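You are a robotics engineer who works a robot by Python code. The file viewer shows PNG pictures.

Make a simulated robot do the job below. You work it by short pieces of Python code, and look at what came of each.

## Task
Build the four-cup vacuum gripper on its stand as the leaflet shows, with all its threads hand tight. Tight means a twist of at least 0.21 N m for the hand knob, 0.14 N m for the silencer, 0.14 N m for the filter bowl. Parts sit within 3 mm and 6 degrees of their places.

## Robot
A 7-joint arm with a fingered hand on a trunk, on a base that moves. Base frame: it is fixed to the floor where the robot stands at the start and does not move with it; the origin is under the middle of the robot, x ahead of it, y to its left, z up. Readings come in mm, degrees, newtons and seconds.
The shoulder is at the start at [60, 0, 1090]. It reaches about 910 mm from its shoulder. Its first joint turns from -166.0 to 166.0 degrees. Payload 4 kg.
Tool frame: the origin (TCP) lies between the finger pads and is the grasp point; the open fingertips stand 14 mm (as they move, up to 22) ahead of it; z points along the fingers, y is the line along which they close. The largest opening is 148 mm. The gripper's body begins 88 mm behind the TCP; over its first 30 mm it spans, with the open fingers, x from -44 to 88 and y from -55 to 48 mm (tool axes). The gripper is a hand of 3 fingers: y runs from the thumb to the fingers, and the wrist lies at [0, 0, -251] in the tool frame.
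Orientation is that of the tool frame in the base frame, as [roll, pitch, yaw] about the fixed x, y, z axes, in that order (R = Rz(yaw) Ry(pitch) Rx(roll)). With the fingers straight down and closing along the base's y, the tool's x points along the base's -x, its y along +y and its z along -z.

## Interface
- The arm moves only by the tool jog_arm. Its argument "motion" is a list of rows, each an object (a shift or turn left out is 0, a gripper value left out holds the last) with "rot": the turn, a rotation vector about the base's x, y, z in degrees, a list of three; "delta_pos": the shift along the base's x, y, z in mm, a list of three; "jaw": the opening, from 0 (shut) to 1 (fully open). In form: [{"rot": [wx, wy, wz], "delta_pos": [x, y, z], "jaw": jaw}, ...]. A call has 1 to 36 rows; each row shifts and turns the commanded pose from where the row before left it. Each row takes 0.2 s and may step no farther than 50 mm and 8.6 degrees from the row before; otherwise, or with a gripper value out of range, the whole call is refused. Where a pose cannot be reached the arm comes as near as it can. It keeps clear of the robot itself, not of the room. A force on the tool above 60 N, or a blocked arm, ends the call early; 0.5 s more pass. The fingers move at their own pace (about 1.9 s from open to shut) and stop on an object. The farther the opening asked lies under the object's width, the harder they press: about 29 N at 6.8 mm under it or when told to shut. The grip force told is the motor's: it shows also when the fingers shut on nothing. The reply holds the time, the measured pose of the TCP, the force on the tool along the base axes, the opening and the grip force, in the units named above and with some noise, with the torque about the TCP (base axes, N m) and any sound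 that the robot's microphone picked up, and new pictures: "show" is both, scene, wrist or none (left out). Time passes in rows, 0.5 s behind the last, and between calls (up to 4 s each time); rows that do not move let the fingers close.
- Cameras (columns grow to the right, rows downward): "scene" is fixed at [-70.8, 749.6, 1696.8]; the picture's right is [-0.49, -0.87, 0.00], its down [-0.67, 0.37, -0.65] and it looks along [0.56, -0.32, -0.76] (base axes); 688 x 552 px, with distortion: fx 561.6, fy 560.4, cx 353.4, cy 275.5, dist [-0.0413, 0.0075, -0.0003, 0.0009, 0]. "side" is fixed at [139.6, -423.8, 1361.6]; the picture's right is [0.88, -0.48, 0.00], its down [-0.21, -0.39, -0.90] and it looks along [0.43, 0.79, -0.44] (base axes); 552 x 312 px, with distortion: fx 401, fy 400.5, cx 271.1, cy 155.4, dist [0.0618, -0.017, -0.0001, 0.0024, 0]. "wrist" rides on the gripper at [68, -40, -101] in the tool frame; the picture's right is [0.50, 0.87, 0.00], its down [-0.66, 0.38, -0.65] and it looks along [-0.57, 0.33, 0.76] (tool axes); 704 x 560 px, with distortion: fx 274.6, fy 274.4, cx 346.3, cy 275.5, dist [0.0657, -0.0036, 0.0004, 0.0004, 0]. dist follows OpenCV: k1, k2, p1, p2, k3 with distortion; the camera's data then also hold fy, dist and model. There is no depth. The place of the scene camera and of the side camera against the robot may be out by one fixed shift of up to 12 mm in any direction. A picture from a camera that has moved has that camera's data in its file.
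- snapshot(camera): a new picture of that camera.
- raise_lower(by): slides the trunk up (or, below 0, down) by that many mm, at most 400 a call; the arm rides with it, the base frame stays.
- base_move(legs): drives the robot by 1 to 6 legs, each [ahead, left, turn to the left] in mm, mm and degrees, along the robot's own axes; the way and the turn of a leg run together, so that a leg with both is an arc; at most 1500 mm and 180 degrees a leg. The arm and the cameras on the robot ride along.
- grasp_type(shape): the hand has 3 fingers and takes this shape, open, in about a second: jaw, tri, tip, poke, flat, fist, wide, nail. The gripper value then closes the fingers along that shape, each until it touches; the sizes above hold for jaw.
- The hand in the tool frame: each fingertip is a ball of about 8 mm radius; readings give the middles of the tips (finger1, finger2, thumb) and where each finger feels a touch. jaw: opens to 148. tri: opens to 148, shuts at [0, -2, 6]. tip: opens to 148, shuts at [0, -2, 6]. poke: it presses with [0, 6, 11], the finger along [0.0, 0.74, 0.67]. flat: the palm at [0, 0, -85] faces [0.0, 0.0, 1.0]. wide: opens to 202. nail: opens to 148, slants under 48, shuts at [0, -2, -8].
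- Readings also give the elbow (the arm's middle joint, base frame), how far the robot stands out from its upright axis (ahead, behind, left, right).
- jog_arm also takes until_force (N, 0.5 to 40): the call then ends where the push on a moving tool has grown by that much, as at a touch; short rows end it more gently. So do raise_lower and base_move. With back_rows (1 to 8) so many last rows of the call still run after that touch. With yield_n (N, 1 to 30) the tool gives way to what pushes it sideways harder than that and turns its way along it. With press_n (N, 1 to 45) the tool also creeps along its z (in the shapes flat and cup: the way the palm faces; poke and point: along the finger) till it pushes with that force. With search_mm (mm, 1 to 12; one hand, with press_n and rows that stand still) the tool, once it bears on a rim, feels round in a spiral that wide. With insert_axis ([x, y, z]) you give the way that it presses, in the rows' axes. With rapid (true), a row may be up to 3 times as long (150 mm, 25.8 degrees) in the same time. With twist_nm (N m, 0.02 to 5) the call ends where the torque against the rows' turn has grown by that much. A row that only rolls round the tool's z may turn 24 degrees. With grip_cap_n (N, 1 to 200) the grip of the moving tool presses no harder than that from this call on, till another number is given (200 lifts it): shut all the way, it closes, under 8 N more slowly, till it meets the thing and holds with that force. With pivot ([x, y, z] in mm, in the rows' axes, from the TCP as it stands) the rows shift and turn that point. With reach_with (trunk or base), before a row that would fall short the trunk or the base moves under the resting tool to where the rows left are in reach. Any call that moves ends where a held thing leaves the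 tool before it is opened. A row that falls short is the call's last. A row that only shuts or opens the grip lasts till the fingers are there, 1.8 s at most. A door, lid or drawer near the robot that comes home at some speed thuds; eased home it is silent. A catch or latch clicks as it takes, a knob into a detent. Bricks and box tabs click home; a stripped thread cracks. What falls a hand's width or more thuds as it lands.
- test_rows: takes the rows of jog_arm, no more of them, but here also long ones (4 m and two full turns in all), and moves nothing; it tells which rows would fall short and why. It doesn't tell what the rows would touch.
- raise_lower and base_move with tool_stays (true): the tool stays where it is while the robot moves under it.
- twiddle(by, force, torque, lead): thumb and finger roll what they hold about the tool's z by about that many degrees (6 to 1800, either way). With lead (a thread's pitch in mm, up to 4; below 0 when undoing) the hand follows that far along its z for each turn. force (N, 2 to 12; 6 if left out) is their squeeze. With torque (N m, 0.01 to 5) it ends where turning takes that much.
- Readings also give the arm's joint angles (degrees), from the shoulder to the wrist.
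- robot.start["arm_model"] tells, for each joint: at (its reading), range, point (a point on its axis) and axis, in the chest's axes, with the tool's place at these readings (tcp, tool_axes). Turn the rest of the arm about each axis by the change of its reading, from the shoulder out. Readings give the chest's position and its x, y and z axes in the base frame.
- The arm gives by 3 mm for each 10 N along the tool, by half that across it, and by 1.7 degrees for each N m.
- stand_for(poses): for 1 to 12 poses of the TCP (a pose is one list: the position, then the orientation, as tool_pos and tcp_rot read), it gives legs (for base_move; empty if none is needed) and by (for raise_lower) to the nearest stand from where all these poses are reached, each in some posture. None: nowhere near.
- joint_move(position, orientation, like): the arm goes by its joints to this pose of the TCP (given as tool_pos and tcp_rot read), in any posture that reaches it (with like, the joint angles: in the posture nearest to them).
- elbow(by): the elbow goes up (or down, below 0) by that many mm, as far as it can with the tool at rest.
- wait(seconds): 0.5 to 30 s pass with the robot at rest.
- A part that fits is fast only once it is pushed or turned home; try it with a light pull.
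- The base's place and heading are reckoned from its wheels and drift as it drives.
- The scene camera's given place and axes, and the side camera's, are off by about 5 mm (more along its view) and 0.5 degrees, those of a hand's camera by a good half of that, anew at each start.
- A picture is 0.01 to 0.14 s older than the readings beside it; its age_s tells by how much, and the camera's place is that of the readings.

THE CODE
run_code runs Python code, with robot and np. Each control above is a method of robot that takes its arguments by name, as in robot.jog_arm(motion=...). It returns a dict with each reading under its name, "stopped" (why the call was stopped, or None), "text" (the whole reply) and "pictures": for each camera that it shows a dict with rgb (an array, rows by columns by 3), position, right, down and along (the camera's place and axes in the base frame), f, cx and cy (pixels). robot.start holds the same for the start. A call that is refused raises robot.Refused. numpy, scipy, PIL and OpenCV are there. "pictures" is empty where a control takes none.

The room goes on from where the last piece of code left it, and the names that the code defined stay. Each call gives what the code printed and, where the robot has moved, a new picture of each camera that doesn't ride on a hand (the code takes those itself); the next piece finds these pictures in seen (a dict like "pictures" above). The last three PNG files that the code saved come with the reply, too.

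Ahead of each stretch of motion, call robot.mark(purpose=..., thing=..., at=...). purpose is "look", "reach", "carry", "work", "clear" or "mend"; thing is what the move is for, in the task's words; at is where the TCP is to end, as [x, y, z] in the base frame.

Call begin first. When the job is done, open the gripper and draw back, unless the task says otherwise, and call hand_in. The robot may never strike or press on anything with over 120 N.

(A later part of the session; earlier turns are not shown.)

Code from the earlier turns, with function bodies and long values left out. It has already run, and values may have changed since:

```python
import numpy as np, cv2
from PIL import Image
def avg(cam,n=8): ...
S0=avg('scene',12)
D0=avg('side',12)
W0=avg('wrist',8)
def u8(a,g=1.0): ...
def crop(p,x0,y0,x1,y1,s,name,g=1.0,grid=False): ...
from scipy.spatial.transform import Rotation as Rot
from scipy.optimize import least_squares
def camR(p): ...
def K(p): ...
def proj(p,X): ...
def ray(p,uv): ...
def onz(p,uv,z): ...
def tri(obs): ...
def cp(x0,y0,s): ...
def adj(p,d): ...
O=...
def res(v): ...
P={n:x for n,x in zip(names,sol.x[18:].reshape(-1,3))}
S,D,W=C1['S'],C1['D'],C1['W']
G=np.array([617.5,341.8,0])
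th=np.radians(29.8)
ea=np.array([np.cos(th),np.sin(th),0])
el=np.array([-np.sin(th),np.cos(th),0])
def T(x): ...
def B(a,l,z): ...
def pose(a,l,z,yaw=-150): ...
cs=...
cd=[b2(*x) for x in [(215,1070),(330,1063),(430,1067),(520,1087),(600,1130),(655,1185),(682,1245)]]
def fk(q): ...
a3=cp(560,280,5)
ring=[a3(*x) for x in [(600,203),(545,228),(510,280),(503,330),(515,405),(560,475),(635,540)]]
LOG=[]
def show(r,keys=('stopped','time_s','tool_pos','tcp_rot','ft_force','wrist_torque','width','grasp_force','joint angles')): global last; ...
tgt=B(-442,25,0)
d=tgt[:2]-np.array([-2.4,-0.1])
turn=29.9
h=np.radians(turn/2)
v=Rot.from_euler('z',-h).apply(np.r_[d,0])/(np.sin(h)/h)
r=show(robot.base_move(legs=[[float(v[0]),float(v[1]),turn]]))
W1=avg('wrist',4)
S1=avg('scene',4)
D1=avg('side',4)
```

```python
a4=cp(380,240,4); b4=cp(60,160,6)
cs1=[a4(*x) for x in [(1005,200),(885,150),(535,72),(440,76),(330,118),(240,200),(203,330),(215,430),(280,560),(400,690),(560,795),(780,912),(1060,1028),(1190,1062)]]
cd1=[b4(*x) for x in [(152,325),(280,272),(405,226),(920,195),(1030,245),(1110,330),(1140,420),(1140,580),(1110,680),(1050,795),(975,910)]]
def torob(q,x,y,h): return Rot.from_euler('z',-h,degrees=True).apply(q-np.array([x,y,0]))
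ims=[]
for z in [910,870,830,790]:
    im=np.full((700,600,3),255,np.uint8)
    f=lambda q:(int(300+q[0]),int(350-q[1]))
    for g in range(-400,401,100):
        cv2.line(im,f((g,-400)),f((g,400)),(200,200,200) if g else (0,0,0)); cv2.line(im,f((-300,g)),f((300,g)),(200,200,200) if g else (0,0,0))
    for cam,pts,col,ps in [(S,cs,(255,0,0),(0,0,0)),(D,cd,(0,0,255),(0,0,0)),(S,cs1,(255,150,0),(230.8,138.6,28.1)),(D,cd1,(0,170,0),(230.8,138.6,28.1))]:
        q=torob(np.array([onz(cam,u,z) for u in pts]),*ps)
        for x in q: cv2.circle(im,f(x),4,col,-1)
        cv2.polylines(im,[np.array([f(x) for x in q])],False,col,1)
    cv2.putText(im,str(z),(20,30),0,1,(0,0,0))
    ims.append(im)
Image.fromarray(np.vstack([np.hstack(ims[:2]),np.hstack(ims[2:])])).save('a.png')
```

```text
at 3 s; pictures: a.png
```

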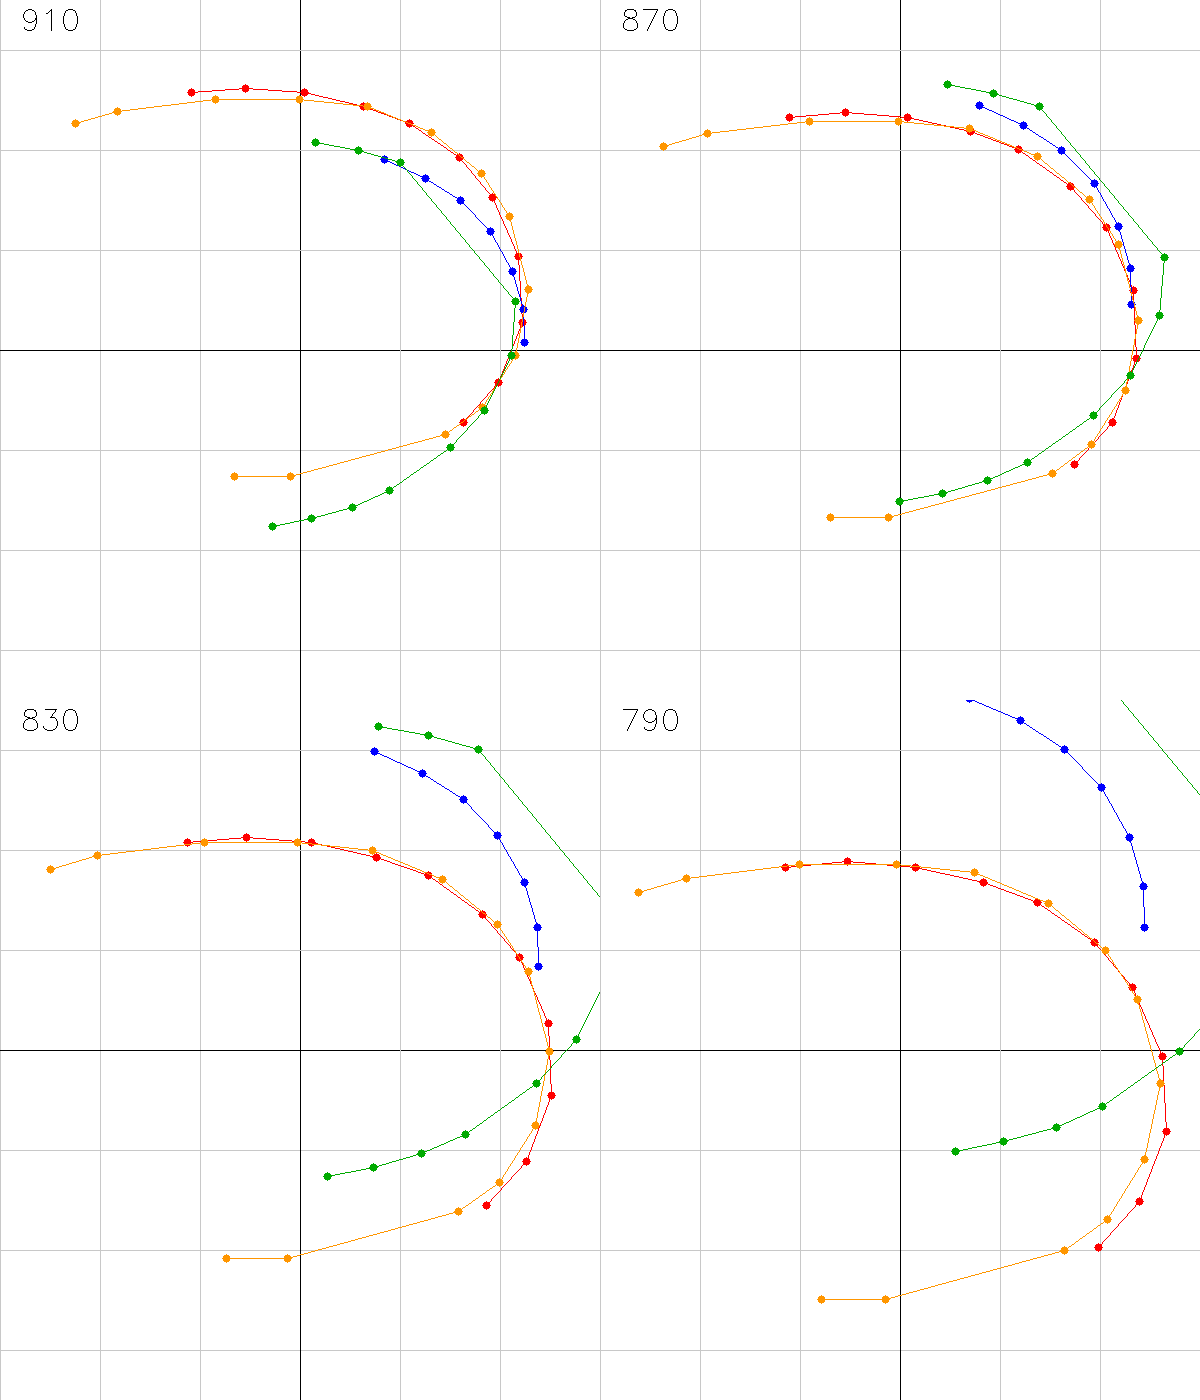

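```python
VIEWS={}
def reg(name,p,r,stand):
    p['tool_pos']=np.array(r['tool_pos']);p['tcp_rot']=np.array(r['tcp_rot']);p['stand']=stand;p['tips']=np.array(r['fingertips']);VIEWS[name]=p
reg('W0',W0,robot.start,0); reg('W1',W1,last,1)
robot.mark(purpose='reach',thing='work table with the stand',at=list(B(44,2,1181)))
r=show(robot.raise_lower(by=60))
r=show(robot.base_move(legs=[[84,6,1.7]]))
W2=avg('wrist',4); reg('W2',W2,r,2); Image.fromarray(u8(W2['rgb'])).resize((1408,1120),Image.BICUBIC).save('w.png')
```

```text
time_s: 3.9
tool_pos: [586.6, 307.9, 1180.2]
tcp_rot: [180.0, 0.0, -152.0]
ft_force: [-0.3, 0.0, 0.6]
wrist_torque: [-0.02, -0.03, -0.03]
width: 147.7
grasp_force: 0.1
shape: jaw
fingertips: [[71.3, 41.5, 6.1], [-71.5, 41.6, 5.3], [-0.2, -81.9, 6.5]]
joint angles: [-32.8, -4.4, -34.0, 110.2, -2.5, 73.4, -90.3]
elbow: [303.1, 158.5, 1488.1]
trunk travel left (down, up): [-585.0, 5.0]
robot x, y, heading: [227.7, 137.1, 28.0]
stands out: [478.0, 324.0, 338.0, 323.0]
chest position: [228.7, 138.6, 1150.8]
chest axes: [[0.8827, 0.47, 0.0], [-0.47, 0.8827, -0.0001], [0.0, 0.0001, 1.0]]
time_s: 5.5
tool_pos: [653.7, 364.7, 1180.9]
tcp_rot: [180.0, 0.1, -150.4]
ft_force: [0.3, 0.3, -0.3]
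wrist_torque: [0.0, 0.01, -0.02]
width: 147.7
grasp_force: 0.2
shape: jaw
fingertips: [[71.3, 41.5, 6.1], [-71.5, 41.6, 5.3], [-0.2, -81.9, 6.5]]
joint angles: [-32.8, -4.3, -34.0, 110.1, -2.5, 73.5, -90.4]
elbow: [372.1, 209.5, 1486.6]
trunk travel left (down, up): [-585.0, 5.0]
robot x, y, heading: [300.9, 181.1, 29.7]
stands out: [478.0, 330.0, 339.0, 319.0]
chest position: [301.1, 183.6, 1150.1]
chest axes: [[0.8693, 0.4944, -0.0001], [-0.4944, 0.8693, -0.0002], [0.0, 0.0002, 1.0]]
at 5 s; pictures: scene, side, w.png
```

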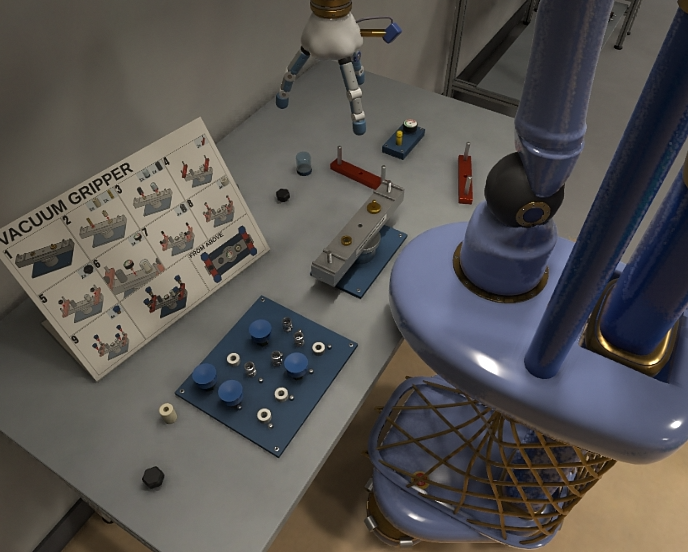

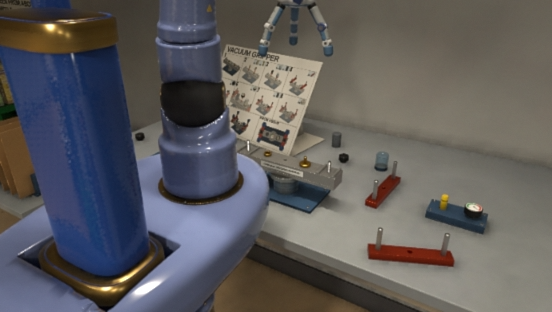

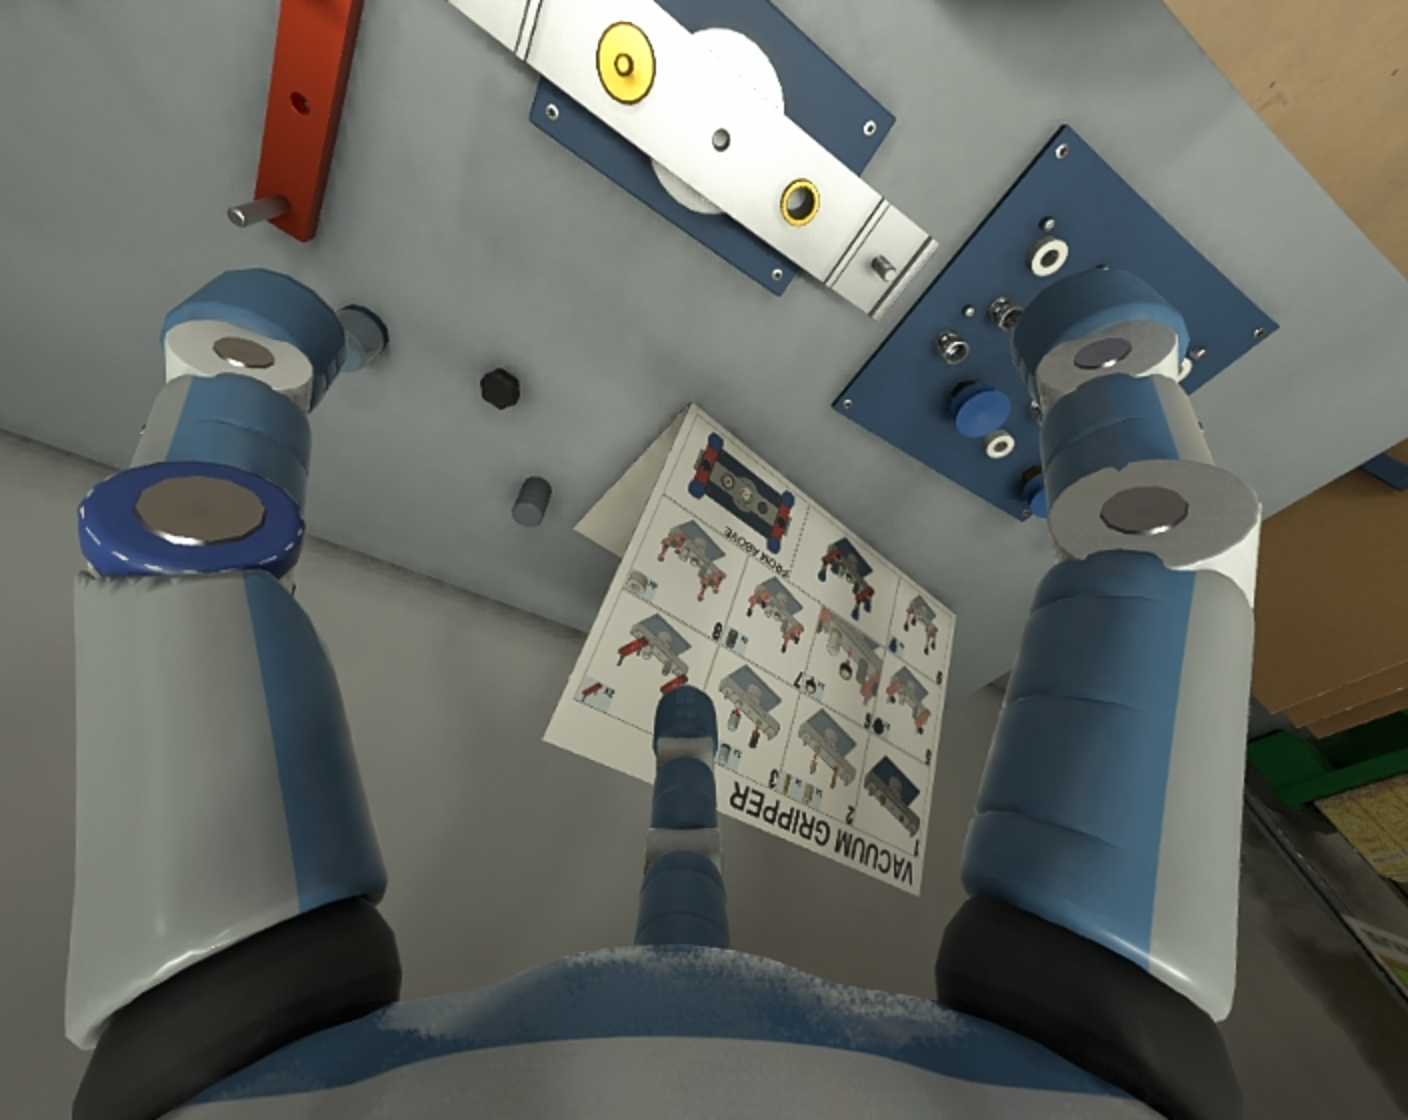

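```python
def Rt(rot): return Rot.from_euler('xyz',rot,degrees=True).as_matrix()
# nominal mount from the pictures
for n,p in VIEWS.items():
    R=Rt(p['tcp_rot']); print(n,R.T@(p['position']-p['tool_pos']),(camR(p)@R).round(4).tolist())
def rect(p,X,half=15,res=0.1,z=None):
    # top view in table axes (up = ahead, left = left) about X (base frame)
    n=int(round(half/res)); g=np.arange(-n,n+1)*res
    L,A=np.meshgrid(-g,-g)
    Q=np.array(X,float)+A.reshape(-1,1)*ea+L.reshape(-1,1)*el
    uv=proj(p,Q).astype(np.float32).reshape(2*n+1,2*n+1,2)
    return cv2.remap(np.asarray(p['rgb'],np.float32),uv[...,0],uv[...,1],cv2.INTER_CUBIC,borderValue=0)
def symc(p,X,R,search=4,res=0.2,rin=0):
    half=R+search+1; a=rect(p,X,half,res); n=a.shape[0]//2; m=int(R/res)
    yy,xx=np.mgrid[-m:m+1,-m:m+1]; rr=np.hypot(xx,yy)*res; w=np.clip((R-rr)/0.8,0,1)*(rr>=rin)
    k=int(search/res); sc=np.zeros((2*k+1,2*k+1)); bins=np.round(rr/res).astype(int); sel=w>0
    b=bins[sel]; ww=w[sel]; cnt=np.bincount(b,ww)+1e-9; g=a.mean(2)
    for i in range(-k,k+1):
        for j in range(-k,k+1):
            v=g[n+i-m:n+i+m+1,n+j-m:n+j+m+1][sel]
            mu=np.bincount(b,v*ww)/cnt; tot=np.sum(ww*(v-np.average(v,weights=ww))**2)
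            sc[i+k,j+k]=tot-np.sum(ww*(v-mu[b])**2)
    i,j=np.unravel_index(sc.argmax(),sc.shape); di=dj=0
    if 0<i<2*k and 0<j<2*k:
        di=.5*(sc[i-1,j]-sc[i+1,j])/(sc[i-1,j]-2*sc[i,j]+sc[i+1,j]); dj=.5*(sc[i,j-1]-sc[i,j+1])/(sc[i,j-1]-2*sc[i,j]+sc[i,j+1])
    v=g[n+i-k-m:n+i-k+m+1,n+j-k-m:n+j-k+m+1][sel]; q=sc[i,j]/(np.sum(ww*(v-np.average(v,weights=ww))**2)+1e-9)
    return np.array(X)-(i+di-k)*res*ea-(j+dj-k)*res*el,q
def tile(ims,name,cols=6,labels=None,g=1.0):
    h=max(i.shape[0] for i in ims);w=max(i.shape[1] for i in ims)
    rows=(len(ims)+cols-1)//cols; out=np.zeros((rows*(h+2),min(cols,len(ims))*(w+2),3),np.uint8)
    for k,i in enumerate(ims):
        i=np.ascontiguousarray(u8(i,g)) 
        if labels: cv2.putText(i,labels[k],(3,14),0,.5,(255,0,255),1)
        out[(k//cols)*(h+2):(k//cols)*(h+2)+i.shape[0],(k%cols)*(w+2):(k%cols)*(w+2)+i.shape[1]]=i
    Image.fromarray(out).save(name)
def cross(a,step=None,res=0.1):
    a=np.ascontiguousarray(u8(a)); n=a.shape[0]//2
    cv2.line(a,(n-6,n),(n+6,n),(255,0,0));cv2.line(a,(n,n-6),(n,n+6),(255,0,0)); return a
P['ps3']=B(48,-90,827.6);P['ps4']=B(48,88,827.6);P['ts3']=B(98,205,825);P['ts4']=B(98,439,825)
ims=[];lab=[]
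for vn in ['W1','W2']:
    for n in ['ps1','ps2','ps3','ps4','ts1','ts2','ts3','ts4','ghole','sock','sp1','sp4']:
        ims.append(cross(rect(VIEWS[vn],P[n],20,0.2)));lab.append(vn+n)
tile(ims,'a.png',6,lab)
```

```text
W0 [  68.67  -39.58 -101.4 ] [[0.4988, 0.8667, 0.0008], [-0.6554, 0.3778, -0.654], [-0.5671, 0.3257, 0.7565]]
W1 [ 67.94 -39.51 -99.43] [[0.5, 0.8661, -0.0023], [-0.6561, 0.377, -0.6537], [-0.5653, 0.3283, 0.7567]]
W2 [  70.25  -40.15 -101.52] [[0.501, 0.8654, -0.0005], [-0.6557, 0.3792, -0.6528], [-0.5648, 0.3274, 0.7575]]
at 5 s; pictures: a.png
```

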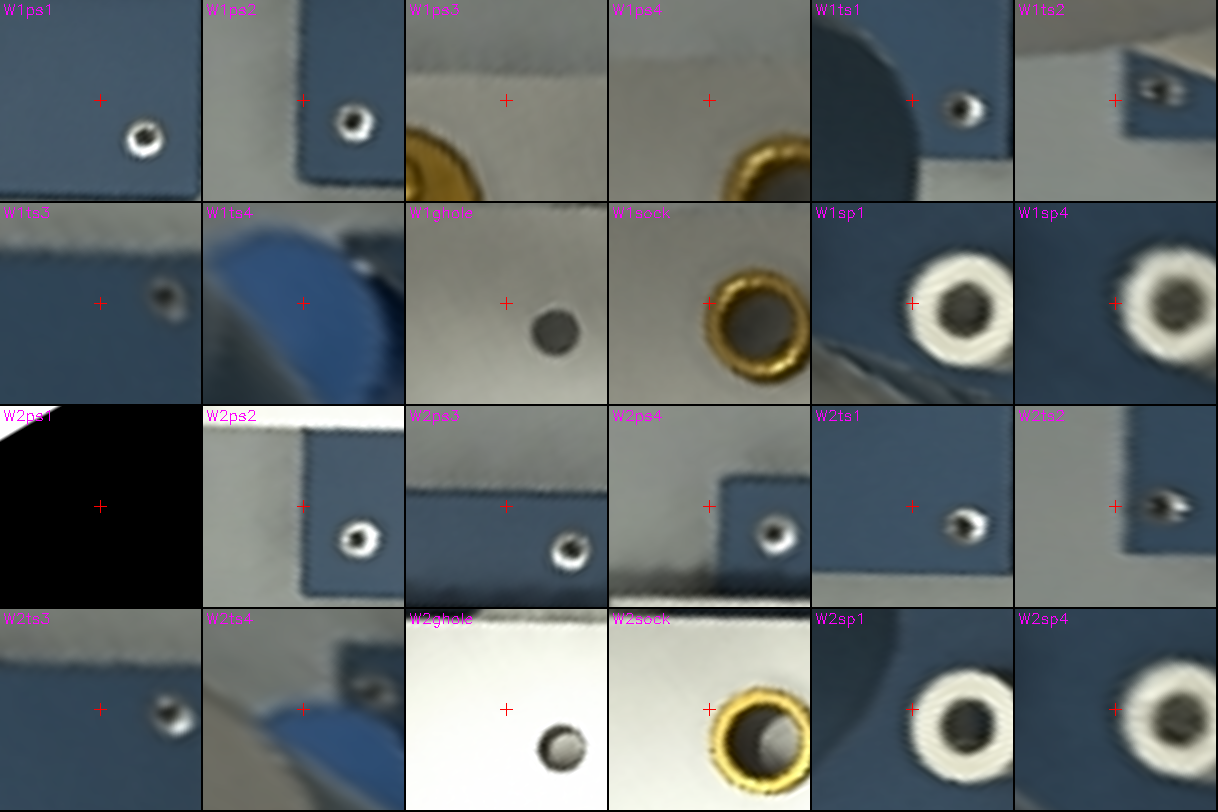

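```python
for i in range(4):
    r=robot.snapshot(camera='wrist'); p=r['pictures']['wrist']
    print(r['text'],r['taken'],p['position'],np.round(p['right'],4).tolist(),np.round(p['along'],4).tolist())
print(W2['position'],W2['right'].tolist(),W2['along'].tolist())
print(robot.test_rows(motion=[{'delta_pos':[0,0,0]}])['text'])
print([m for m in dir(robot) if not m.startswith('_')])
```

```text
taken  [ 612.3  295.  1282.3] [-0.8631, 0.505, -0.0004] [0.3305, 0.5643, -0.7565]
taken  [ 612.3  295.  1282.3] [-0.8631, 0.505, -0.0004] [0.3305, 0.5643, -0.7565]
taken  [ 612.3  295.  1282.3] [-0.8631, 0.505, -0.0004] [0.3305, 0.5643, -0.7565]
taken  [ 612.3  295.  1282.3] [-0.8631, 0.505, -0.0004] [0.3305, 0.5643, -0.7565]
[ 612.3  295.  1282.3] [-0.8631, 0.505, -0.0004] [0.3305, 0.5643, -0.7565]
every row is in reach
fingertips at the last pose, as now bent (base frame): [[571.0, 364.0, 1175.0], [695.0, 435.0, 1175.0], [694.0, 293.0, 1175.0]]
['Refused', 'start']
at 5 s; pictures: scene, side
```

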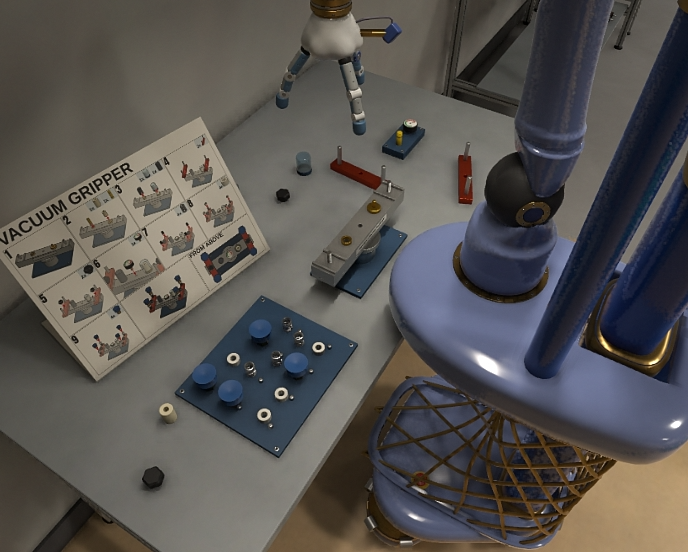

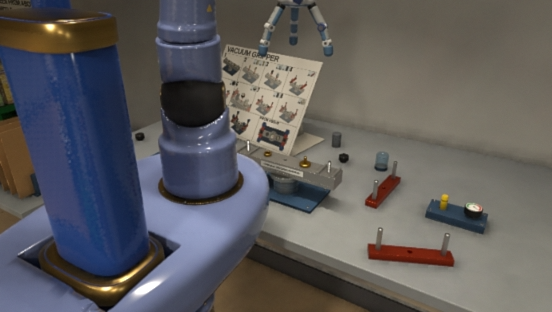

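```python
reg('S',S0,robot.start,-1); reg('D',D0,robot.start,-1)
OBS={}  # (view,point)->(uv,sigma)
for n in O:
    for c,uv in O[n].items(): OBS[({'S':'S','D':'D','W':'W0'}[c],n)]=(np.array(uv),0.4)
FR={'ghole':6.5,'sock':12,'sp1':12.5,'sp2':12.5,'sp3':12.5,'sp4':12.5}
def addsym(vn,n,X=None,R=None,search=4,cam=None,sig=0.25):
    p=cam or VIEWS[vn]; X=P[n] if X is None else X
    Y,q=symc(p,X,R or FR.get(n,5.5),search); OBS[(vn,n)]=(proj(p,Y)[0],sig)
    return cross(rect(p,Y,15,0.15)),f'{vn}{n} {q:.2f}'
ims=[];lab=[]
for vn,ns,off in [('W1',['ps1','ps2','ts1','ts2','ts3','ghole','sock','sp1','sp4'],(-4,-10)),('W2',['ps2','ps3','ps4','ts1','ts2','ts3','ghole','sock','sp1','sp4'],(-5,-11))]:
    for n in ns:
        a,l=addsym(vn,n,P[n]+off[0]*ea+off[1]*el,search=6,sig=0.5 if n[:2]=='ts' else .25); ims.append(a);lab.append(l)
for n in ['ps1','ps2','ts1','ts2','ts3','ts4','ghole','sock','sp1','sp2','sp3','sp4']:
    a,l=addsym('S',n,cam=S,search=4,sig=.3); ims.append(a);lab.append(l)
tile(ims,'a.png',7,lab)
h2=cp(0,0,2)
for n,xy in {'studRtop':(433,230),'spig':(571,303),'studLtop':(838,451),'Bnear':(240,214),'knob1':(478,517),'sil':(512,624),'cup1':(950,533),'bowl':(327,496)}.items(): OBS[('W1',n)]=(np.array(h2(*xy)),0.8)
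for n,xy in {'spig':(624,64),'Bfar':(238,214),'Bh':(300,103),'studLtop':(886,273),'knob1':(499,390),'sil':(528,513),'cup1':(981,412)}.items(): OBS[('W2',n)]=(np.array(h2(*xy)),0.8)
```

```text
at 5 s; pictures: a.png
```

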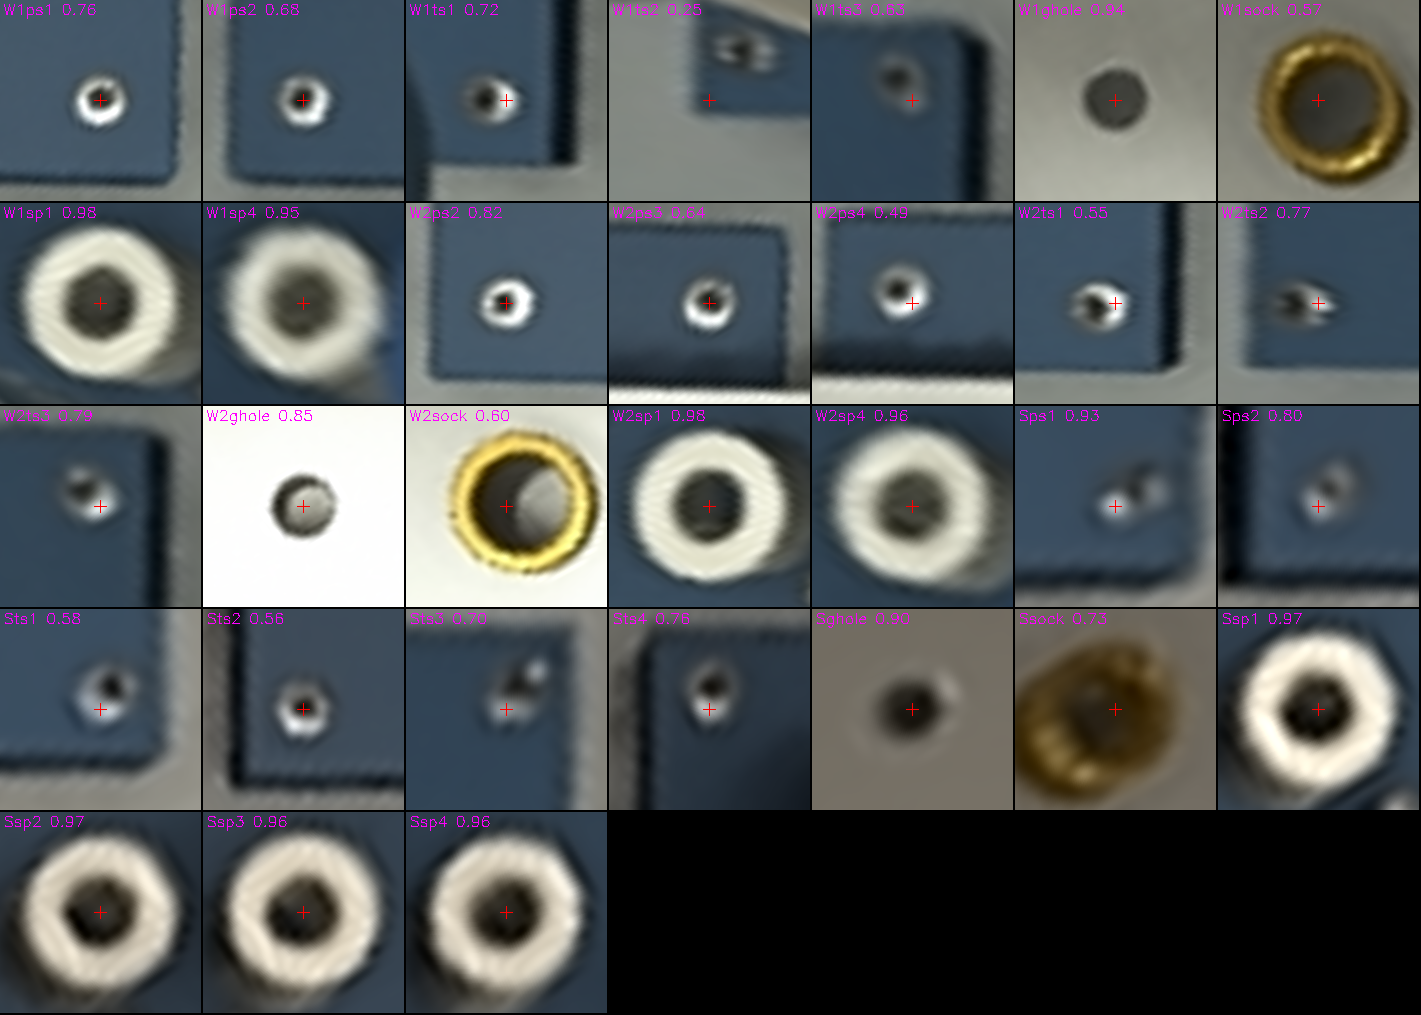

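```python
def darkc(p,X,search=4,sg=1.0,res=0.1):
    a=rect(p,X,search+6,res).mean(2); n=a.shape[0]//2
    g=cv2.GaussianBlur(a,(0,0),sg/res)-cv2.GaussianBlur(a,(0,0),2.2*sg/res)
    k=int(search/res); sub=g[n-k:n+k+1,n-k:n+k+1]; i,j=np.unravel_index(sub.argmin(),sub.shape)
    return np.array(X)-(i-k)*res*ea-(j-k)*res*el
def adddark(vn,n,X=None,cam=None,search=4,sig=.3):
    p=cam or VIEWS[vn]; Y=darkc(p,P[n] if X is None else X,search); OBS[(vn,n)]=(proj(p,Y)[0],sig)
    return cross(rect(p,Y,15,0.15)),f'{vn}{n}'
ims=[];lab=[]
for (vn,n) in list(OBS):
    if n[:2] in('ps','ts') and vn in('W1','W2','S'):
        cam=S if vn=='S' else VIEWS[vn]
        X=onz(cam,OBS[(vn,n)][0],P[n][2])
        if (vn,n)==('W1','ts2'): X=X+7*ea-5*el
        a,l=adddark(vn,n,X,cam,4,sig=.4); ims.append(a);lab.append(l)
tile(ims,'a.png',7,lab)
OBS[('S','sock')]=(np.array(O['sock']['S']),.5)
OBS[('W1','sock')]=(proj(W1,onz(W1,OBS[('W1','sock')][0],P['sock'][2])-0.6*ea-1.7*el)[0],.4)
OBS[('W2','sock')]=(proj(W2,onz(W2,OBS[('W2','sock')][0],P['sock'][2])+0.6*ea-2.2*el)[0],.4)
def rigid(p,R,t):
    q=dict(p); q['position']=R@np.array(p['position'])+t; q['right'],q['down'],q['along']=camR(p)@R.T; return q
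def he(p,h):
    R=camR(p); q=dict(p); q['position']=np.array(p['position'])+R.T@h[:3]
    q['right'],q['down'],q['along']=Rot.from_rotvec(np.radians(h[3:6])).as_matrix().T@R; return q
def standT(s):
    R=Rot.from_euler('z',s[2],degrees=True).as_matrix(); c=np.array([G[0],G[1],0])
    return R,c-R@c+np.array([s[0],s[1],0])
REF=2
HE=np.zeros(6); ST={}; CAM={}
def BA(verbose=True,vsig=(0.3,0.05)):
    global HE,S,D
    from scipy.sparse import lil_matrix
    vs=sorted({v for v,n in OBS}); cnt={}
    for v,n in OBS: cnt[n]=cnt.get(n,0)+1
    ns=[n for n in cnt if cnt[n]>1]; sts=sorted({VIEWS[v]['stand'] for v in vs}-{-1,REF})
    iv={v:6+3*len(sts)+6*i for i,v in enumerate(vs)}; o=6+3*len(sts)+6*len(vs); ip={n:o+3*i for i,n in enumerate(ns)}
    byv={v:[(n,)+OBS[(v,n)] for n in ns if (v,n) in OBS] for v in vs}
    def cams(x):
        C={}
        for v in vs:
            p=VIEWS[v]
            if p['stand']>=0:
                p=he(p,x[:6])
                if p['stand']!=REF: k=6+3*sts.index(p['stand']); p=rigid(p,*standT(x[k:k+3]))
            C[v]=adj(p,x[iv[v]:iv[v]+6])
        return C
    def f(x):
        C=cams(x); r=[x[:3]/2.5,x[3:6]/.3]
        for i in range(len(sts)): r.append(x[6+3*i:9+3*i]/[20,20,2])
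        for v in vs:
            r.append(x[iv[v]:iv[v]+6]/(np.array([20,20,10,.5,.5,1.5]) if VIEWS[v]['stand']<0 else np.repeat(vsig,3)))
            if byv[v]:
                X=np.array([x[ip[n]:ip[n]+3] for n,_,_ in byv[v]])
                r.append(((proj(C[v],X)-np.array([u for _,u,_ in byv[v]]))/np.array([s for _,_,s in byv[v]])[:,None]).ravel())
        return np.concatenate(r)
    x0=np.r_[HE,np.concatenate([ST.get(s,np.zeros(3)) for s in sts]),np.zeros(6*len(vs)),np.concatenate([P[n] for n in ns])]
    s=least_squares(f,x0,x_scale='jac'); s=least_squares(f,s.x,loss='soft_l1',f_scale=1.5,x_scale='jac',max_nfev=15)
    x=s.x; HE=x[:6].copy(); CAM.update(cams(x)); S,D=CAM['S'],CAM['D']
    for i,k in enumerate(sts): ST[k]=x[6+3*i:9+3*i].copy()
    sd=np.sqrt(np.diag(np.linalg.pinv(s.jac.T@s.jac)))
    for n in ns: P[n]=x[ip[n]:ip[n]+3].copy(); SD[n]=sd[ip[n]:ip[n]+3]
    print('HE',HE,'sd',sd[:6],'ST',ST,'rms',np.std(s.fun))
    if verbose:
        for v in vs: print(v,x[iv[v]:iv[v]+6],{n:np.round(proj(CAM[v],P[n])[0]-u,1).tolist() for n,u,sg in byv[v] if np.abs(proj(CAM[v],P[n])[0]-u).max()>2*sg})
SD={}
BA()
for n in SD: print(n,T(P[n]),SD[n])
```

```text
HE [ 0.01 -0.17  0.57 -0.05  0.02 -0.09] sd [2.47 2.44 2.48 0.14 0.24 0.25] ST {0: array([ -2.4 , -12.84,  -1.04]), 1: array([-1.64, -2.97, -0.06])} rms 0.6343603547084261
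D [ -8.11 -16.68  10.65  -0.5    0.12  -1.15] {}
S [ 5.88  1.34 -0.08 -0.34  0.2  -1.07] {'ps2': [-0.3, -2.4]}
W0 [-0.   -0.   -0.06 -0.    0.01 -0.  ] {}
W1 [-0.   -0.    0.13  0.01  0.   -0.  ] {'bowl': [-4.0, 0.3]}
W2 [ 0.    0.01 -0.08 -0.01 -0.01  0.  ] {}
A1 [ -80.22 -409.94  877.35] [3.93 4.66 5.07]
A2 [-130.28 -293.18  877.26] [3.4  4.02 4.95]
Ah [-104.89 -352.12  828.61] [3.7  4.36 5.42]
Bfar [ 178.77 -241.8   876.88] [4.26 3.25 5.21]
Bnear [  53.41 -228.9   877.78] [3.62 3.3  5.01]
Bh [ 116.37 -234.79  829.55] [3.92 3.24 5.51]
gauge [  88.69 -442.56  857.03] [4.81 4.49 5.43]
yel [  88.96 -380.75  865.5 ] [4.47 4.06 5.29]
studRtop [  -9.   -128.95  933.91] [3.   2.85 4.43]
studRbase [ -10.67 -128.59  906.74] [3.13 2.91 4.69]
spig [ -8.16 -65.03 928.42] [2.88 2.68 4.44]
ghole [ -6.81  -9.43 906.5 ] [2.88 2.63 4.58]
sock [ -5.62  43.72 911.84] [2.91 2.71 4.55]
studLtop [ -4.45 103.97 931.47] [3.01 2.92 4.43]
studLbase [ -5.88 103.3  904.99] [3.17 2.98 4.72]
ps1 [ -56.88 -101.11  824.05] [3.08 2.9  5.27]
ps2 [-54.    78.01 822.99] [3.19 2.79 5.35]
hs1 [  67.95 -357.97  833.  ] [4.3  3.97 5.53]
hs2 [  66.42 -466.25  832.46] [4.89 4.72 5.67]
hs3 [ 112.72 -358.33  832.72] [4.53 3.91 5.58]
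bowl [ 248.71 -188.54  858.58] [4.66 3.28 5.41]
sil [331.62 -15.79 853.52] [5.17 4.06 5.71]
knob1 [235.97 -78.98 829.09] [4.14 3.14 5.54]
knob2 [ 37.8  568.82 830.15] [4.94 6.06 5.78]
elem [ 89.38 474.18 844.74] [4.41 5.51 5.55]
cup1 [ 40.38 271.74 862.35] [3.51 3.91 5.1 ]
cup2 [-55.07 299.22 864.11] [3.87 3.84 5.12]
cup3 [  9.34 399.72 862.12] [4.16 4.69 5.27]
cup4 [ 67.95 396.17 862.72] [4.1  4.86 5.34]
sp1 [-60.12 237.38 832.93] [3.62 3.4  5.22]
sp2 [-54.51 348.84 832.9 ] [4.11 4.13 5.42]
sp3 [-52.19 395.98 831.94] [4.32 4.46 5.49]
sp4 [ 60.08 334.   832.69] [3.69 4.34 5.34]
ts1 [-104.74  196.29  822.12] [3.66 3.14 5.3 ]
ts2 [-100.81  431.65  821.21] [4.62 4.59 5.47]
ts3 [ 98.52 192.88 821.64] [3.34 3.59 5.45]
at 5 s; pictures: a.png
```

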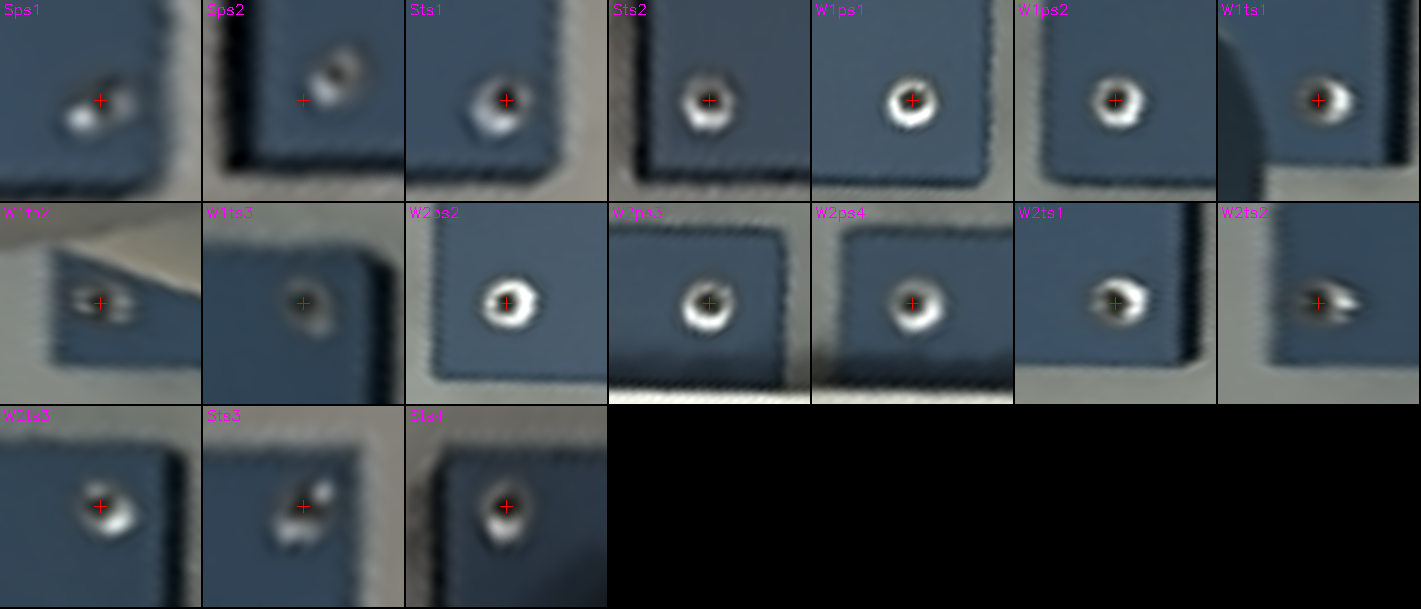

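```python
OBS[('S','ps2')]=(np.array(O['ps2']['S']),.5); del OBS[('W1','bowl')]
def setframe(g,t):
    global G,th,ea,el
    G=np.array([g[0],g[1],0.]); th=np.radians(t); ea=np.array([np.cos(th),np.sin(th),0]); el=np.array([-np.sin(th),np.cos(th),0])
setframe(P['ghole'],28.7)
def Rpsi(psi): return Rt([180,0,180+np.degrees(th)+psi])
def psiof(R):
    y=R[:,1]; return np.degrees(np.arctan2(-(y@ea),y@el))
MOUNT_P=np.array([68.5,-39.6,-101.2]); 
_r=np.array([[0.5,0.866,0],[-0.6555,0.3785,-0.6536],[-0.566,0.3268,0.7568]]); U,_,V=np.linalg.svd(_r); MOUNT_R=U@V
def campose(p):
    R=camR(p).T@MOUNT_R; return np.array(p['position'])-R@MOUNT_P,R
JAW=[1.0]; PSI=[0.0]
def brief(r):
    global last
    last=r; LOG.append({k:v for k,v in r.items() if k!='pictures'})
    R=Rt(r['tcp_rot']); ps=psiof(R); ps+=360*round((PSI[0]-ps)/360); PSI[0]=ps
    skip=('time_s','tool_pos','tcp_rot','ft_force','wrist_torque','width','grasp_force','shape','fingertips','joint angles','elbow','trunk','robot x','stands out','chest')
    extra=[l for l in r['text'].split('\n') if not l.startswith(skip)]
    F=np.array(r['ft_force'])
    print(f"t={r['time_s']} T={T(r['tool_pos'])} psi={ps:.1f} tilt={np.degrees([R[:,2]@ea,R[:,2]@el])} F={np.array([F@ea,F@el,F[2]])} M={r['wrist_torque']} w={r['width']} g={r['grasp_force']} q={r['joint angles']} trunk={r['trunk travel left (down, up)'][1]}",r['stopped'] or '',extra)
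    return r
CUR={}
def cur():
    # present TCP pose, from the steady pose of the hand camera
    p=robot.snapshot(camera='wrist')['pictures']['wrist']; return campose(p)
def plan(vias,v=42,blend=35,acc=14,start=None,wmax=8.2):
    """vias: (a,l,z,psi,width|None). One flowing path with rounded corners."""
    p0,R0=start or cur(); ps0=psiof(R0); ps0+=360*round((PSI[0]-ps0)/360)
    kw=v/wmax
    pts=[np.r_[T(p0),ps0*kw]]+[np.r_[x[:3],x[3]*kw] for x in vias]
    js=[JAW[0]]
    for x in vias: js.append(js[-1] if len(x)<5 or x[4] is None else x[4]/148.)
    nrm=lambda d:np.maximum(np.linalg.norm(d[...,:3],axis=-1),np.abs(d[...,3]))
    pts=[np.r_[p,j] for p,j in zip(pts,js)]
    path=[pts[0]]
    def line(a,b):
        for s in np.linspace(0,1,40)[1:]: path.append(a+(b-a)*s)
    for i in range(1,len(pts)-1):
        a,b,c=pts[i-1],pts[i],pts[i+1]; la,lc=nrm(b-a),nrm(c-b)
        bl=blend[i-1] if hasattr(blend,'__len__') else blend
        s=b+(a-b)*min(bl/max(la,1e-6),.5 if i>1 else .9); e=b+(c-b)*min(bl/max(lc,1e-6),.5 if i<len(pts)-2 else .9)
        line(path[-1],s)
        for u in np.linspace(0,1,20)[1:]: path.append((1-u)**2*s+2*u*(1-u)*b+u*u*e)
    line(path[-1],pts[-1]); path=np.array(path)
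    s=np.r_[0,np.cumsum(nrm(np.diff(path,axis=0))+1e-9)]; L=s[-1]
    n=1
    while True:
        k=np.arange(n); st=np.minimum(v,acc*np.minimum(k+.8,n-k-.4))
        if st.sum()>=L: break
        n+=1
    ss=np.r_[0,np.cumsum(st)]*L/st.sum()
    Q=np.array([np.interp(ss,s,path[:,i]) for i in range(5)]).T
    rows=[];Rp=R0; E=Rot.from_matrix(R0@Rpsi(ps0).T).as_rotvec()
    for i in range(1,n+1):
        R=Rot.from_rotvec(E*max(0,1-i/min(n,4))).as_matrix()@Rpsi(Q[i,3]/kw)
        d=B(*Q[i,:3])-B(*Q[i-1,:3])
        rows.append({'delta_pos':[round(float(x),2) for x in d],'rot':[round(float(x),3) for x in np.degrees(Rot.from_matrix(R@Rp.T).as_rotvec())],'jaw':float(np.clip(round(Q[i,4],4),0,1))}); Rp=R
    return rows
def run(rows,**kw):
    for i in range(0,len(rows),36):
        PSI[0]+=sum(x.get('rot',[0,0,0])[2] for x in rows[i:i+36])
        r=brief(robot.jog_arm(motion=rows[i:i+36],**kw))
        for x in rows[i:i+36]:
            if 'jaw' in x: JAW[0]=x['jaw']
        if r['stopped']: break
    return r
def go(vias,v=42,blend=35,acc=14,test=True,**kw):
    rows=plan(vias,v,blend,acc)
    if test:
        t=robot.test_rows(motion=rows[:36])['text']
        if not t.startswith('every row'): print(t); raise RuntimeError('not in reach')
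    return run(rows,**kw)
def look(name,n=3,stand=None,save='w.png',flip=True):
    p=avg('wrist',n); reg(name,p,last,REF if stand is None else stand); CAM[name]=he(p,HE)
    tp,R=campose(p); p['tp']=tp;p['R']=R
    print(name,'camTCP',T(tp),'psi %.2f'%psiof(R),'tilt',np.degrees([R[:,2]@ea,R[:,2]@el]),'tips',last['fingertips'])
    if save: Image.fromarray(u8(p['rgb'])).resize((1408,1120),Image.BICUBIC).save(save)
    return p
def mark(purpose,thing,a,l,z): robot.mark(purpose=purpose,thing=thing,at=[round(float(x),1) for x in B(a,l,z)])
e=T(P['elem']); print(e)
mark('reach','filter element',e[0],e[1],842)
brief(robot.grasp_type(shape='tip'))
go([(e[0]-25,e[1]-110,1000,38,55),(e[0],e[1],910,50,48)],blend=100)
W3=look('W3')
```

```text
[ 86.9  485.36 844.74]
t=6.4 T=[  48.97   12.14 1181.  ] psi=0.9 tilt=[0.1 0. ] F=[-0.78  0.66 -0.2 ] M=[0.0, -0.02, -0.02] w=147.7 g=0.0 q=[-32.8, -4.3, -34.0, 110.1, -2.5, 73.5, -90.4] trunk=5.0  []
t=10.1 T=[ 88.57 486.16 907.4 ] psi=49.9 tilt=[-0.22  0.05] F=[-0.08  0.27 -1.1 ] M=[0.0, 0.03, -0.01] w=47.2 g=0.1 q=[-53.5, 57.3, -6.8, 65.4, 7.1, 57.7, -93.0] trunk=5.0  ["joints allow a turn about the tool's z of: [290.0, -100.0]"]
W3 camTCP [ 86.98 484.67 908.02] psi 49.93 tilt [-0.29  0.14] tips [[28.4, 17.2, 6.8], [-28.1, 16.2, 6.0], [0.0, -32.0, 6.9]]
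at 10 s; pictures: scene, side, w.png
```

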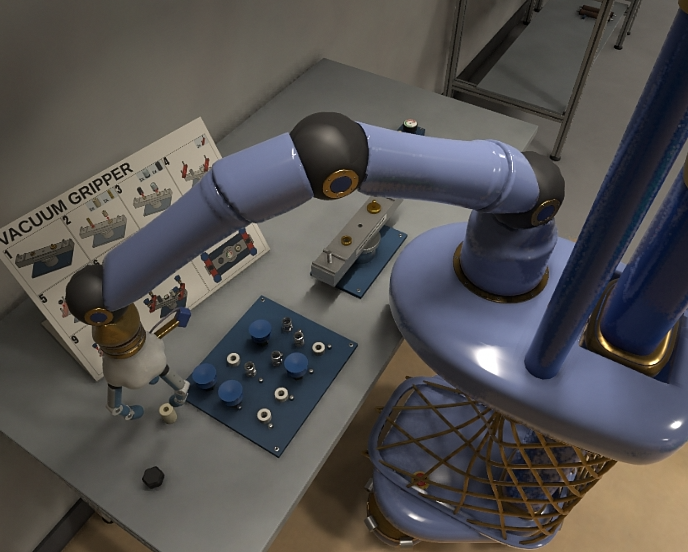

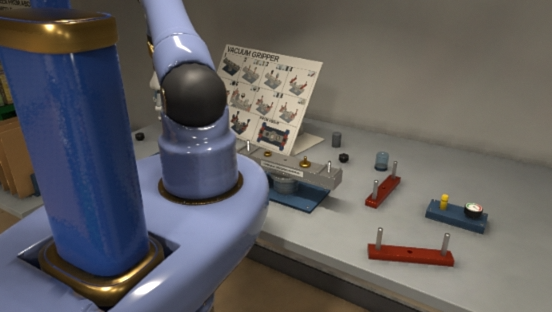

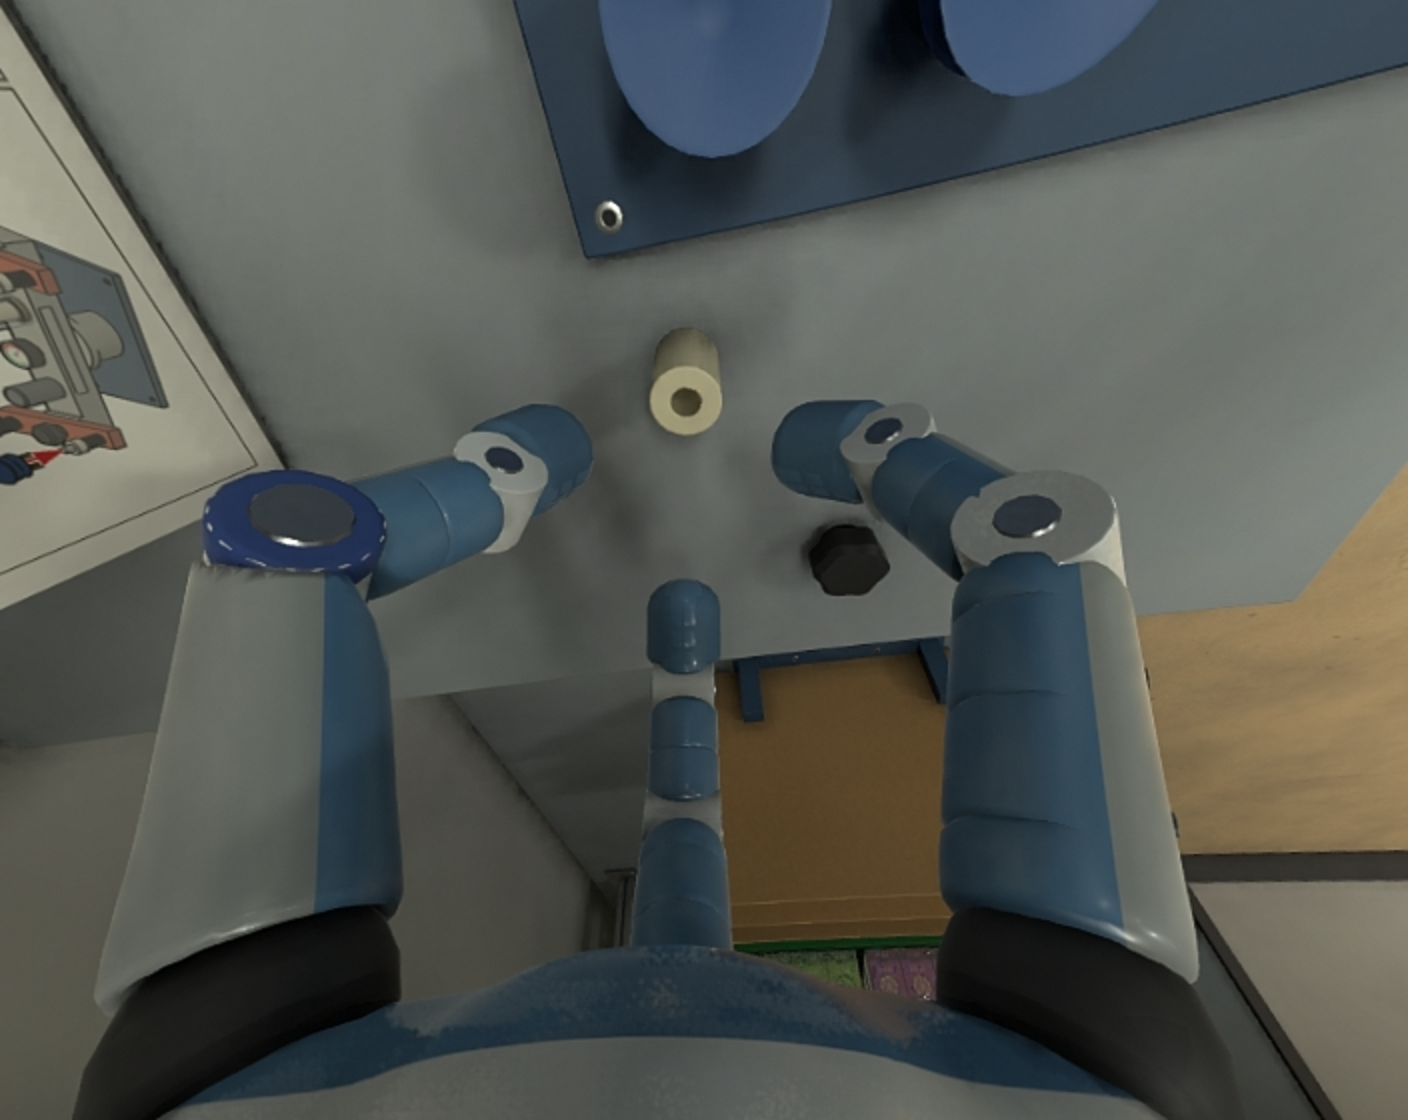

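```python
FR['elem']=12; 
ims=[];lab=[]
for f,n,kw in [(addsym,'elem',dict(search=5,sig=.2)),(adddark,'ts4',dict(X=onz(W3,h2(609,216),821.5)))]:
    a,l=f('W3',n,**kw); ims.append(a);lab.append(l)
P['ts4']=onz(W3,h2(609,216),821.5)
OBS[('W3','knob2')]=(np.array(h2(851,566)),1.0)
a,l=addsym('S','elem',cam=S,R=11,sig=.4); ims.append(a);lab.append(l)
tile(ims,'a.png',6,lab)
BA()
for n in ['elem','ts4','knob2','ghole','spig','sock','yel']: print(n,T(P[n]),SD[n])
def toolcam(p):
    # hand camera in the tool frame
    q=he(p,HE); tp,R=campose(p); q=dict(q); q['position']=R.T@(q['position']-tp); q['right'],q['down'],q['along']=camR(q)@R; return q
def fingerpt(p,uv,az,off):
    c=toolcam(p); d=ray(c,uv); u=np.array([np.cos(az),np.sin(az),0]); nn=np.array([-u[1],u[0],0]); nn*=np.sign(nn@c['position'])
    x=c['position']+d*(off-nn@c['position'])/(nn@d); return x@u,x[2]
for off in (9,11):
    print('f1',[np.round(fingerpt(W3,h2(*u),np.radians(30),off),1) for u in [(884,430),(1027,516)]],'th',[np.round(fingerpt(W3,h2(*u),np.radians(-90),off),1) for u in [(504,460),(302,514)]])
    print('open f1',[np.round(fingerpt(W2,h2(*u),np.radians(30),off),1) for u in [(1102,352),(1144,510)]],'th',[np.round(fingerpt(W2,h2(*u),np.radians(-90),off),1) for u in [(244,352),(200,510)]])
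c=toolcam(W3); im=cv2.resize(u8(W3['rgb'],1.3),None,fx=4,fy=4,interpolation=cv2.INTER_CUBIC)
def drawball(im,c,X,r,s,col=(255,0,0)):
    d=X-c['position']; d/=np.linalg.norm(d); u=np.cross(d,[0,0,1.]);u/=np.linalg.norm(u);w=np.cross(d,u)
    t=np.linspace(0,2*np.pi,40)[:,None]; q=(proj(c,X+r*(np.cos(t)*u+np.sin(t)*w))+.5)*s-.5
    cv2.polylines(im,[np.int32(q*16)],True,col,1,cv2.LINE_AA,4)
for t in W3['tips']: drawball(im,c,t,8,4)
Image.fromarray(im[600:1500,700:2100]).save('b.png')
```

```text
HE [ 0.59  0.33  0.73 -0.12  0.04  0.04] sd [2.14 2.22 2.34 0.13 0.17 0.22] ST {0: array([-1.41, -9.33, -1.08]), 1: array([-1.05, -2.18, -0.03])} rms 0.40470610207919955
D [-6.46 -9.32  8.96 -0.39  0.11 -1.26] {}
S [11.   -1.55 -2.48 -0.22  0.17 -1.16] {}
W0 [-0.   -0.   -0.07 -0.    0.01 -0.  ] {}
W1 [-0.   -0.    0.18  0.02  0.01 -0.  ] {}
W2 [ 0.01  0.01 -0.08 -0.01 -0.02 -0.  ] {}
W3 [-0.01 -0.01 -0.03 -0.   -0.    0.  ] {}
elem [ 87.91 483.11 849.14] [2.07 2.75 4.4 ]
ts4 [101.7  436.19 824.13] [2.29 2.47 5.82]
knob2 [ 33.93 575.67 835.71] [2.34 2.84 3.91]
ghole [  0.05   1.23 910.05] [2.17 2.07 3.47]
spig [ -0.34 -53.92 931.73] [2.34 2.23 3.42]
sock [  0.3   53.9  915.46] [2.08 2.   3.49]
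yel [ 101.55 -365.31  868.86] [4.02 3.59 4.03]
f1 [array([ 44.9, -12.5]), array([ 54.7, -44.2])] th [array([ 41.5, -19.6]), array([ 58.9, -46.4])]
open f1 [array([ 75.4, -18.1]), array([ 64.3, -49.4])] th [array([ 77.7, -21.1]), array([ 66.3, -50.7])]
f1 [array([ 44.8, -15.5]), array([ 54.2, -46.1])] th [array([ 41.4, -22.4]), array([ 58.2, -48.3])]
open f1 [array([ 74.2, -20.9]), array([ 63.4, -51.2])] th [array([ 76.4, -23.8]), array([ 65.4, -52.4])]
at 10 s; pictures: a.png, b.png
```

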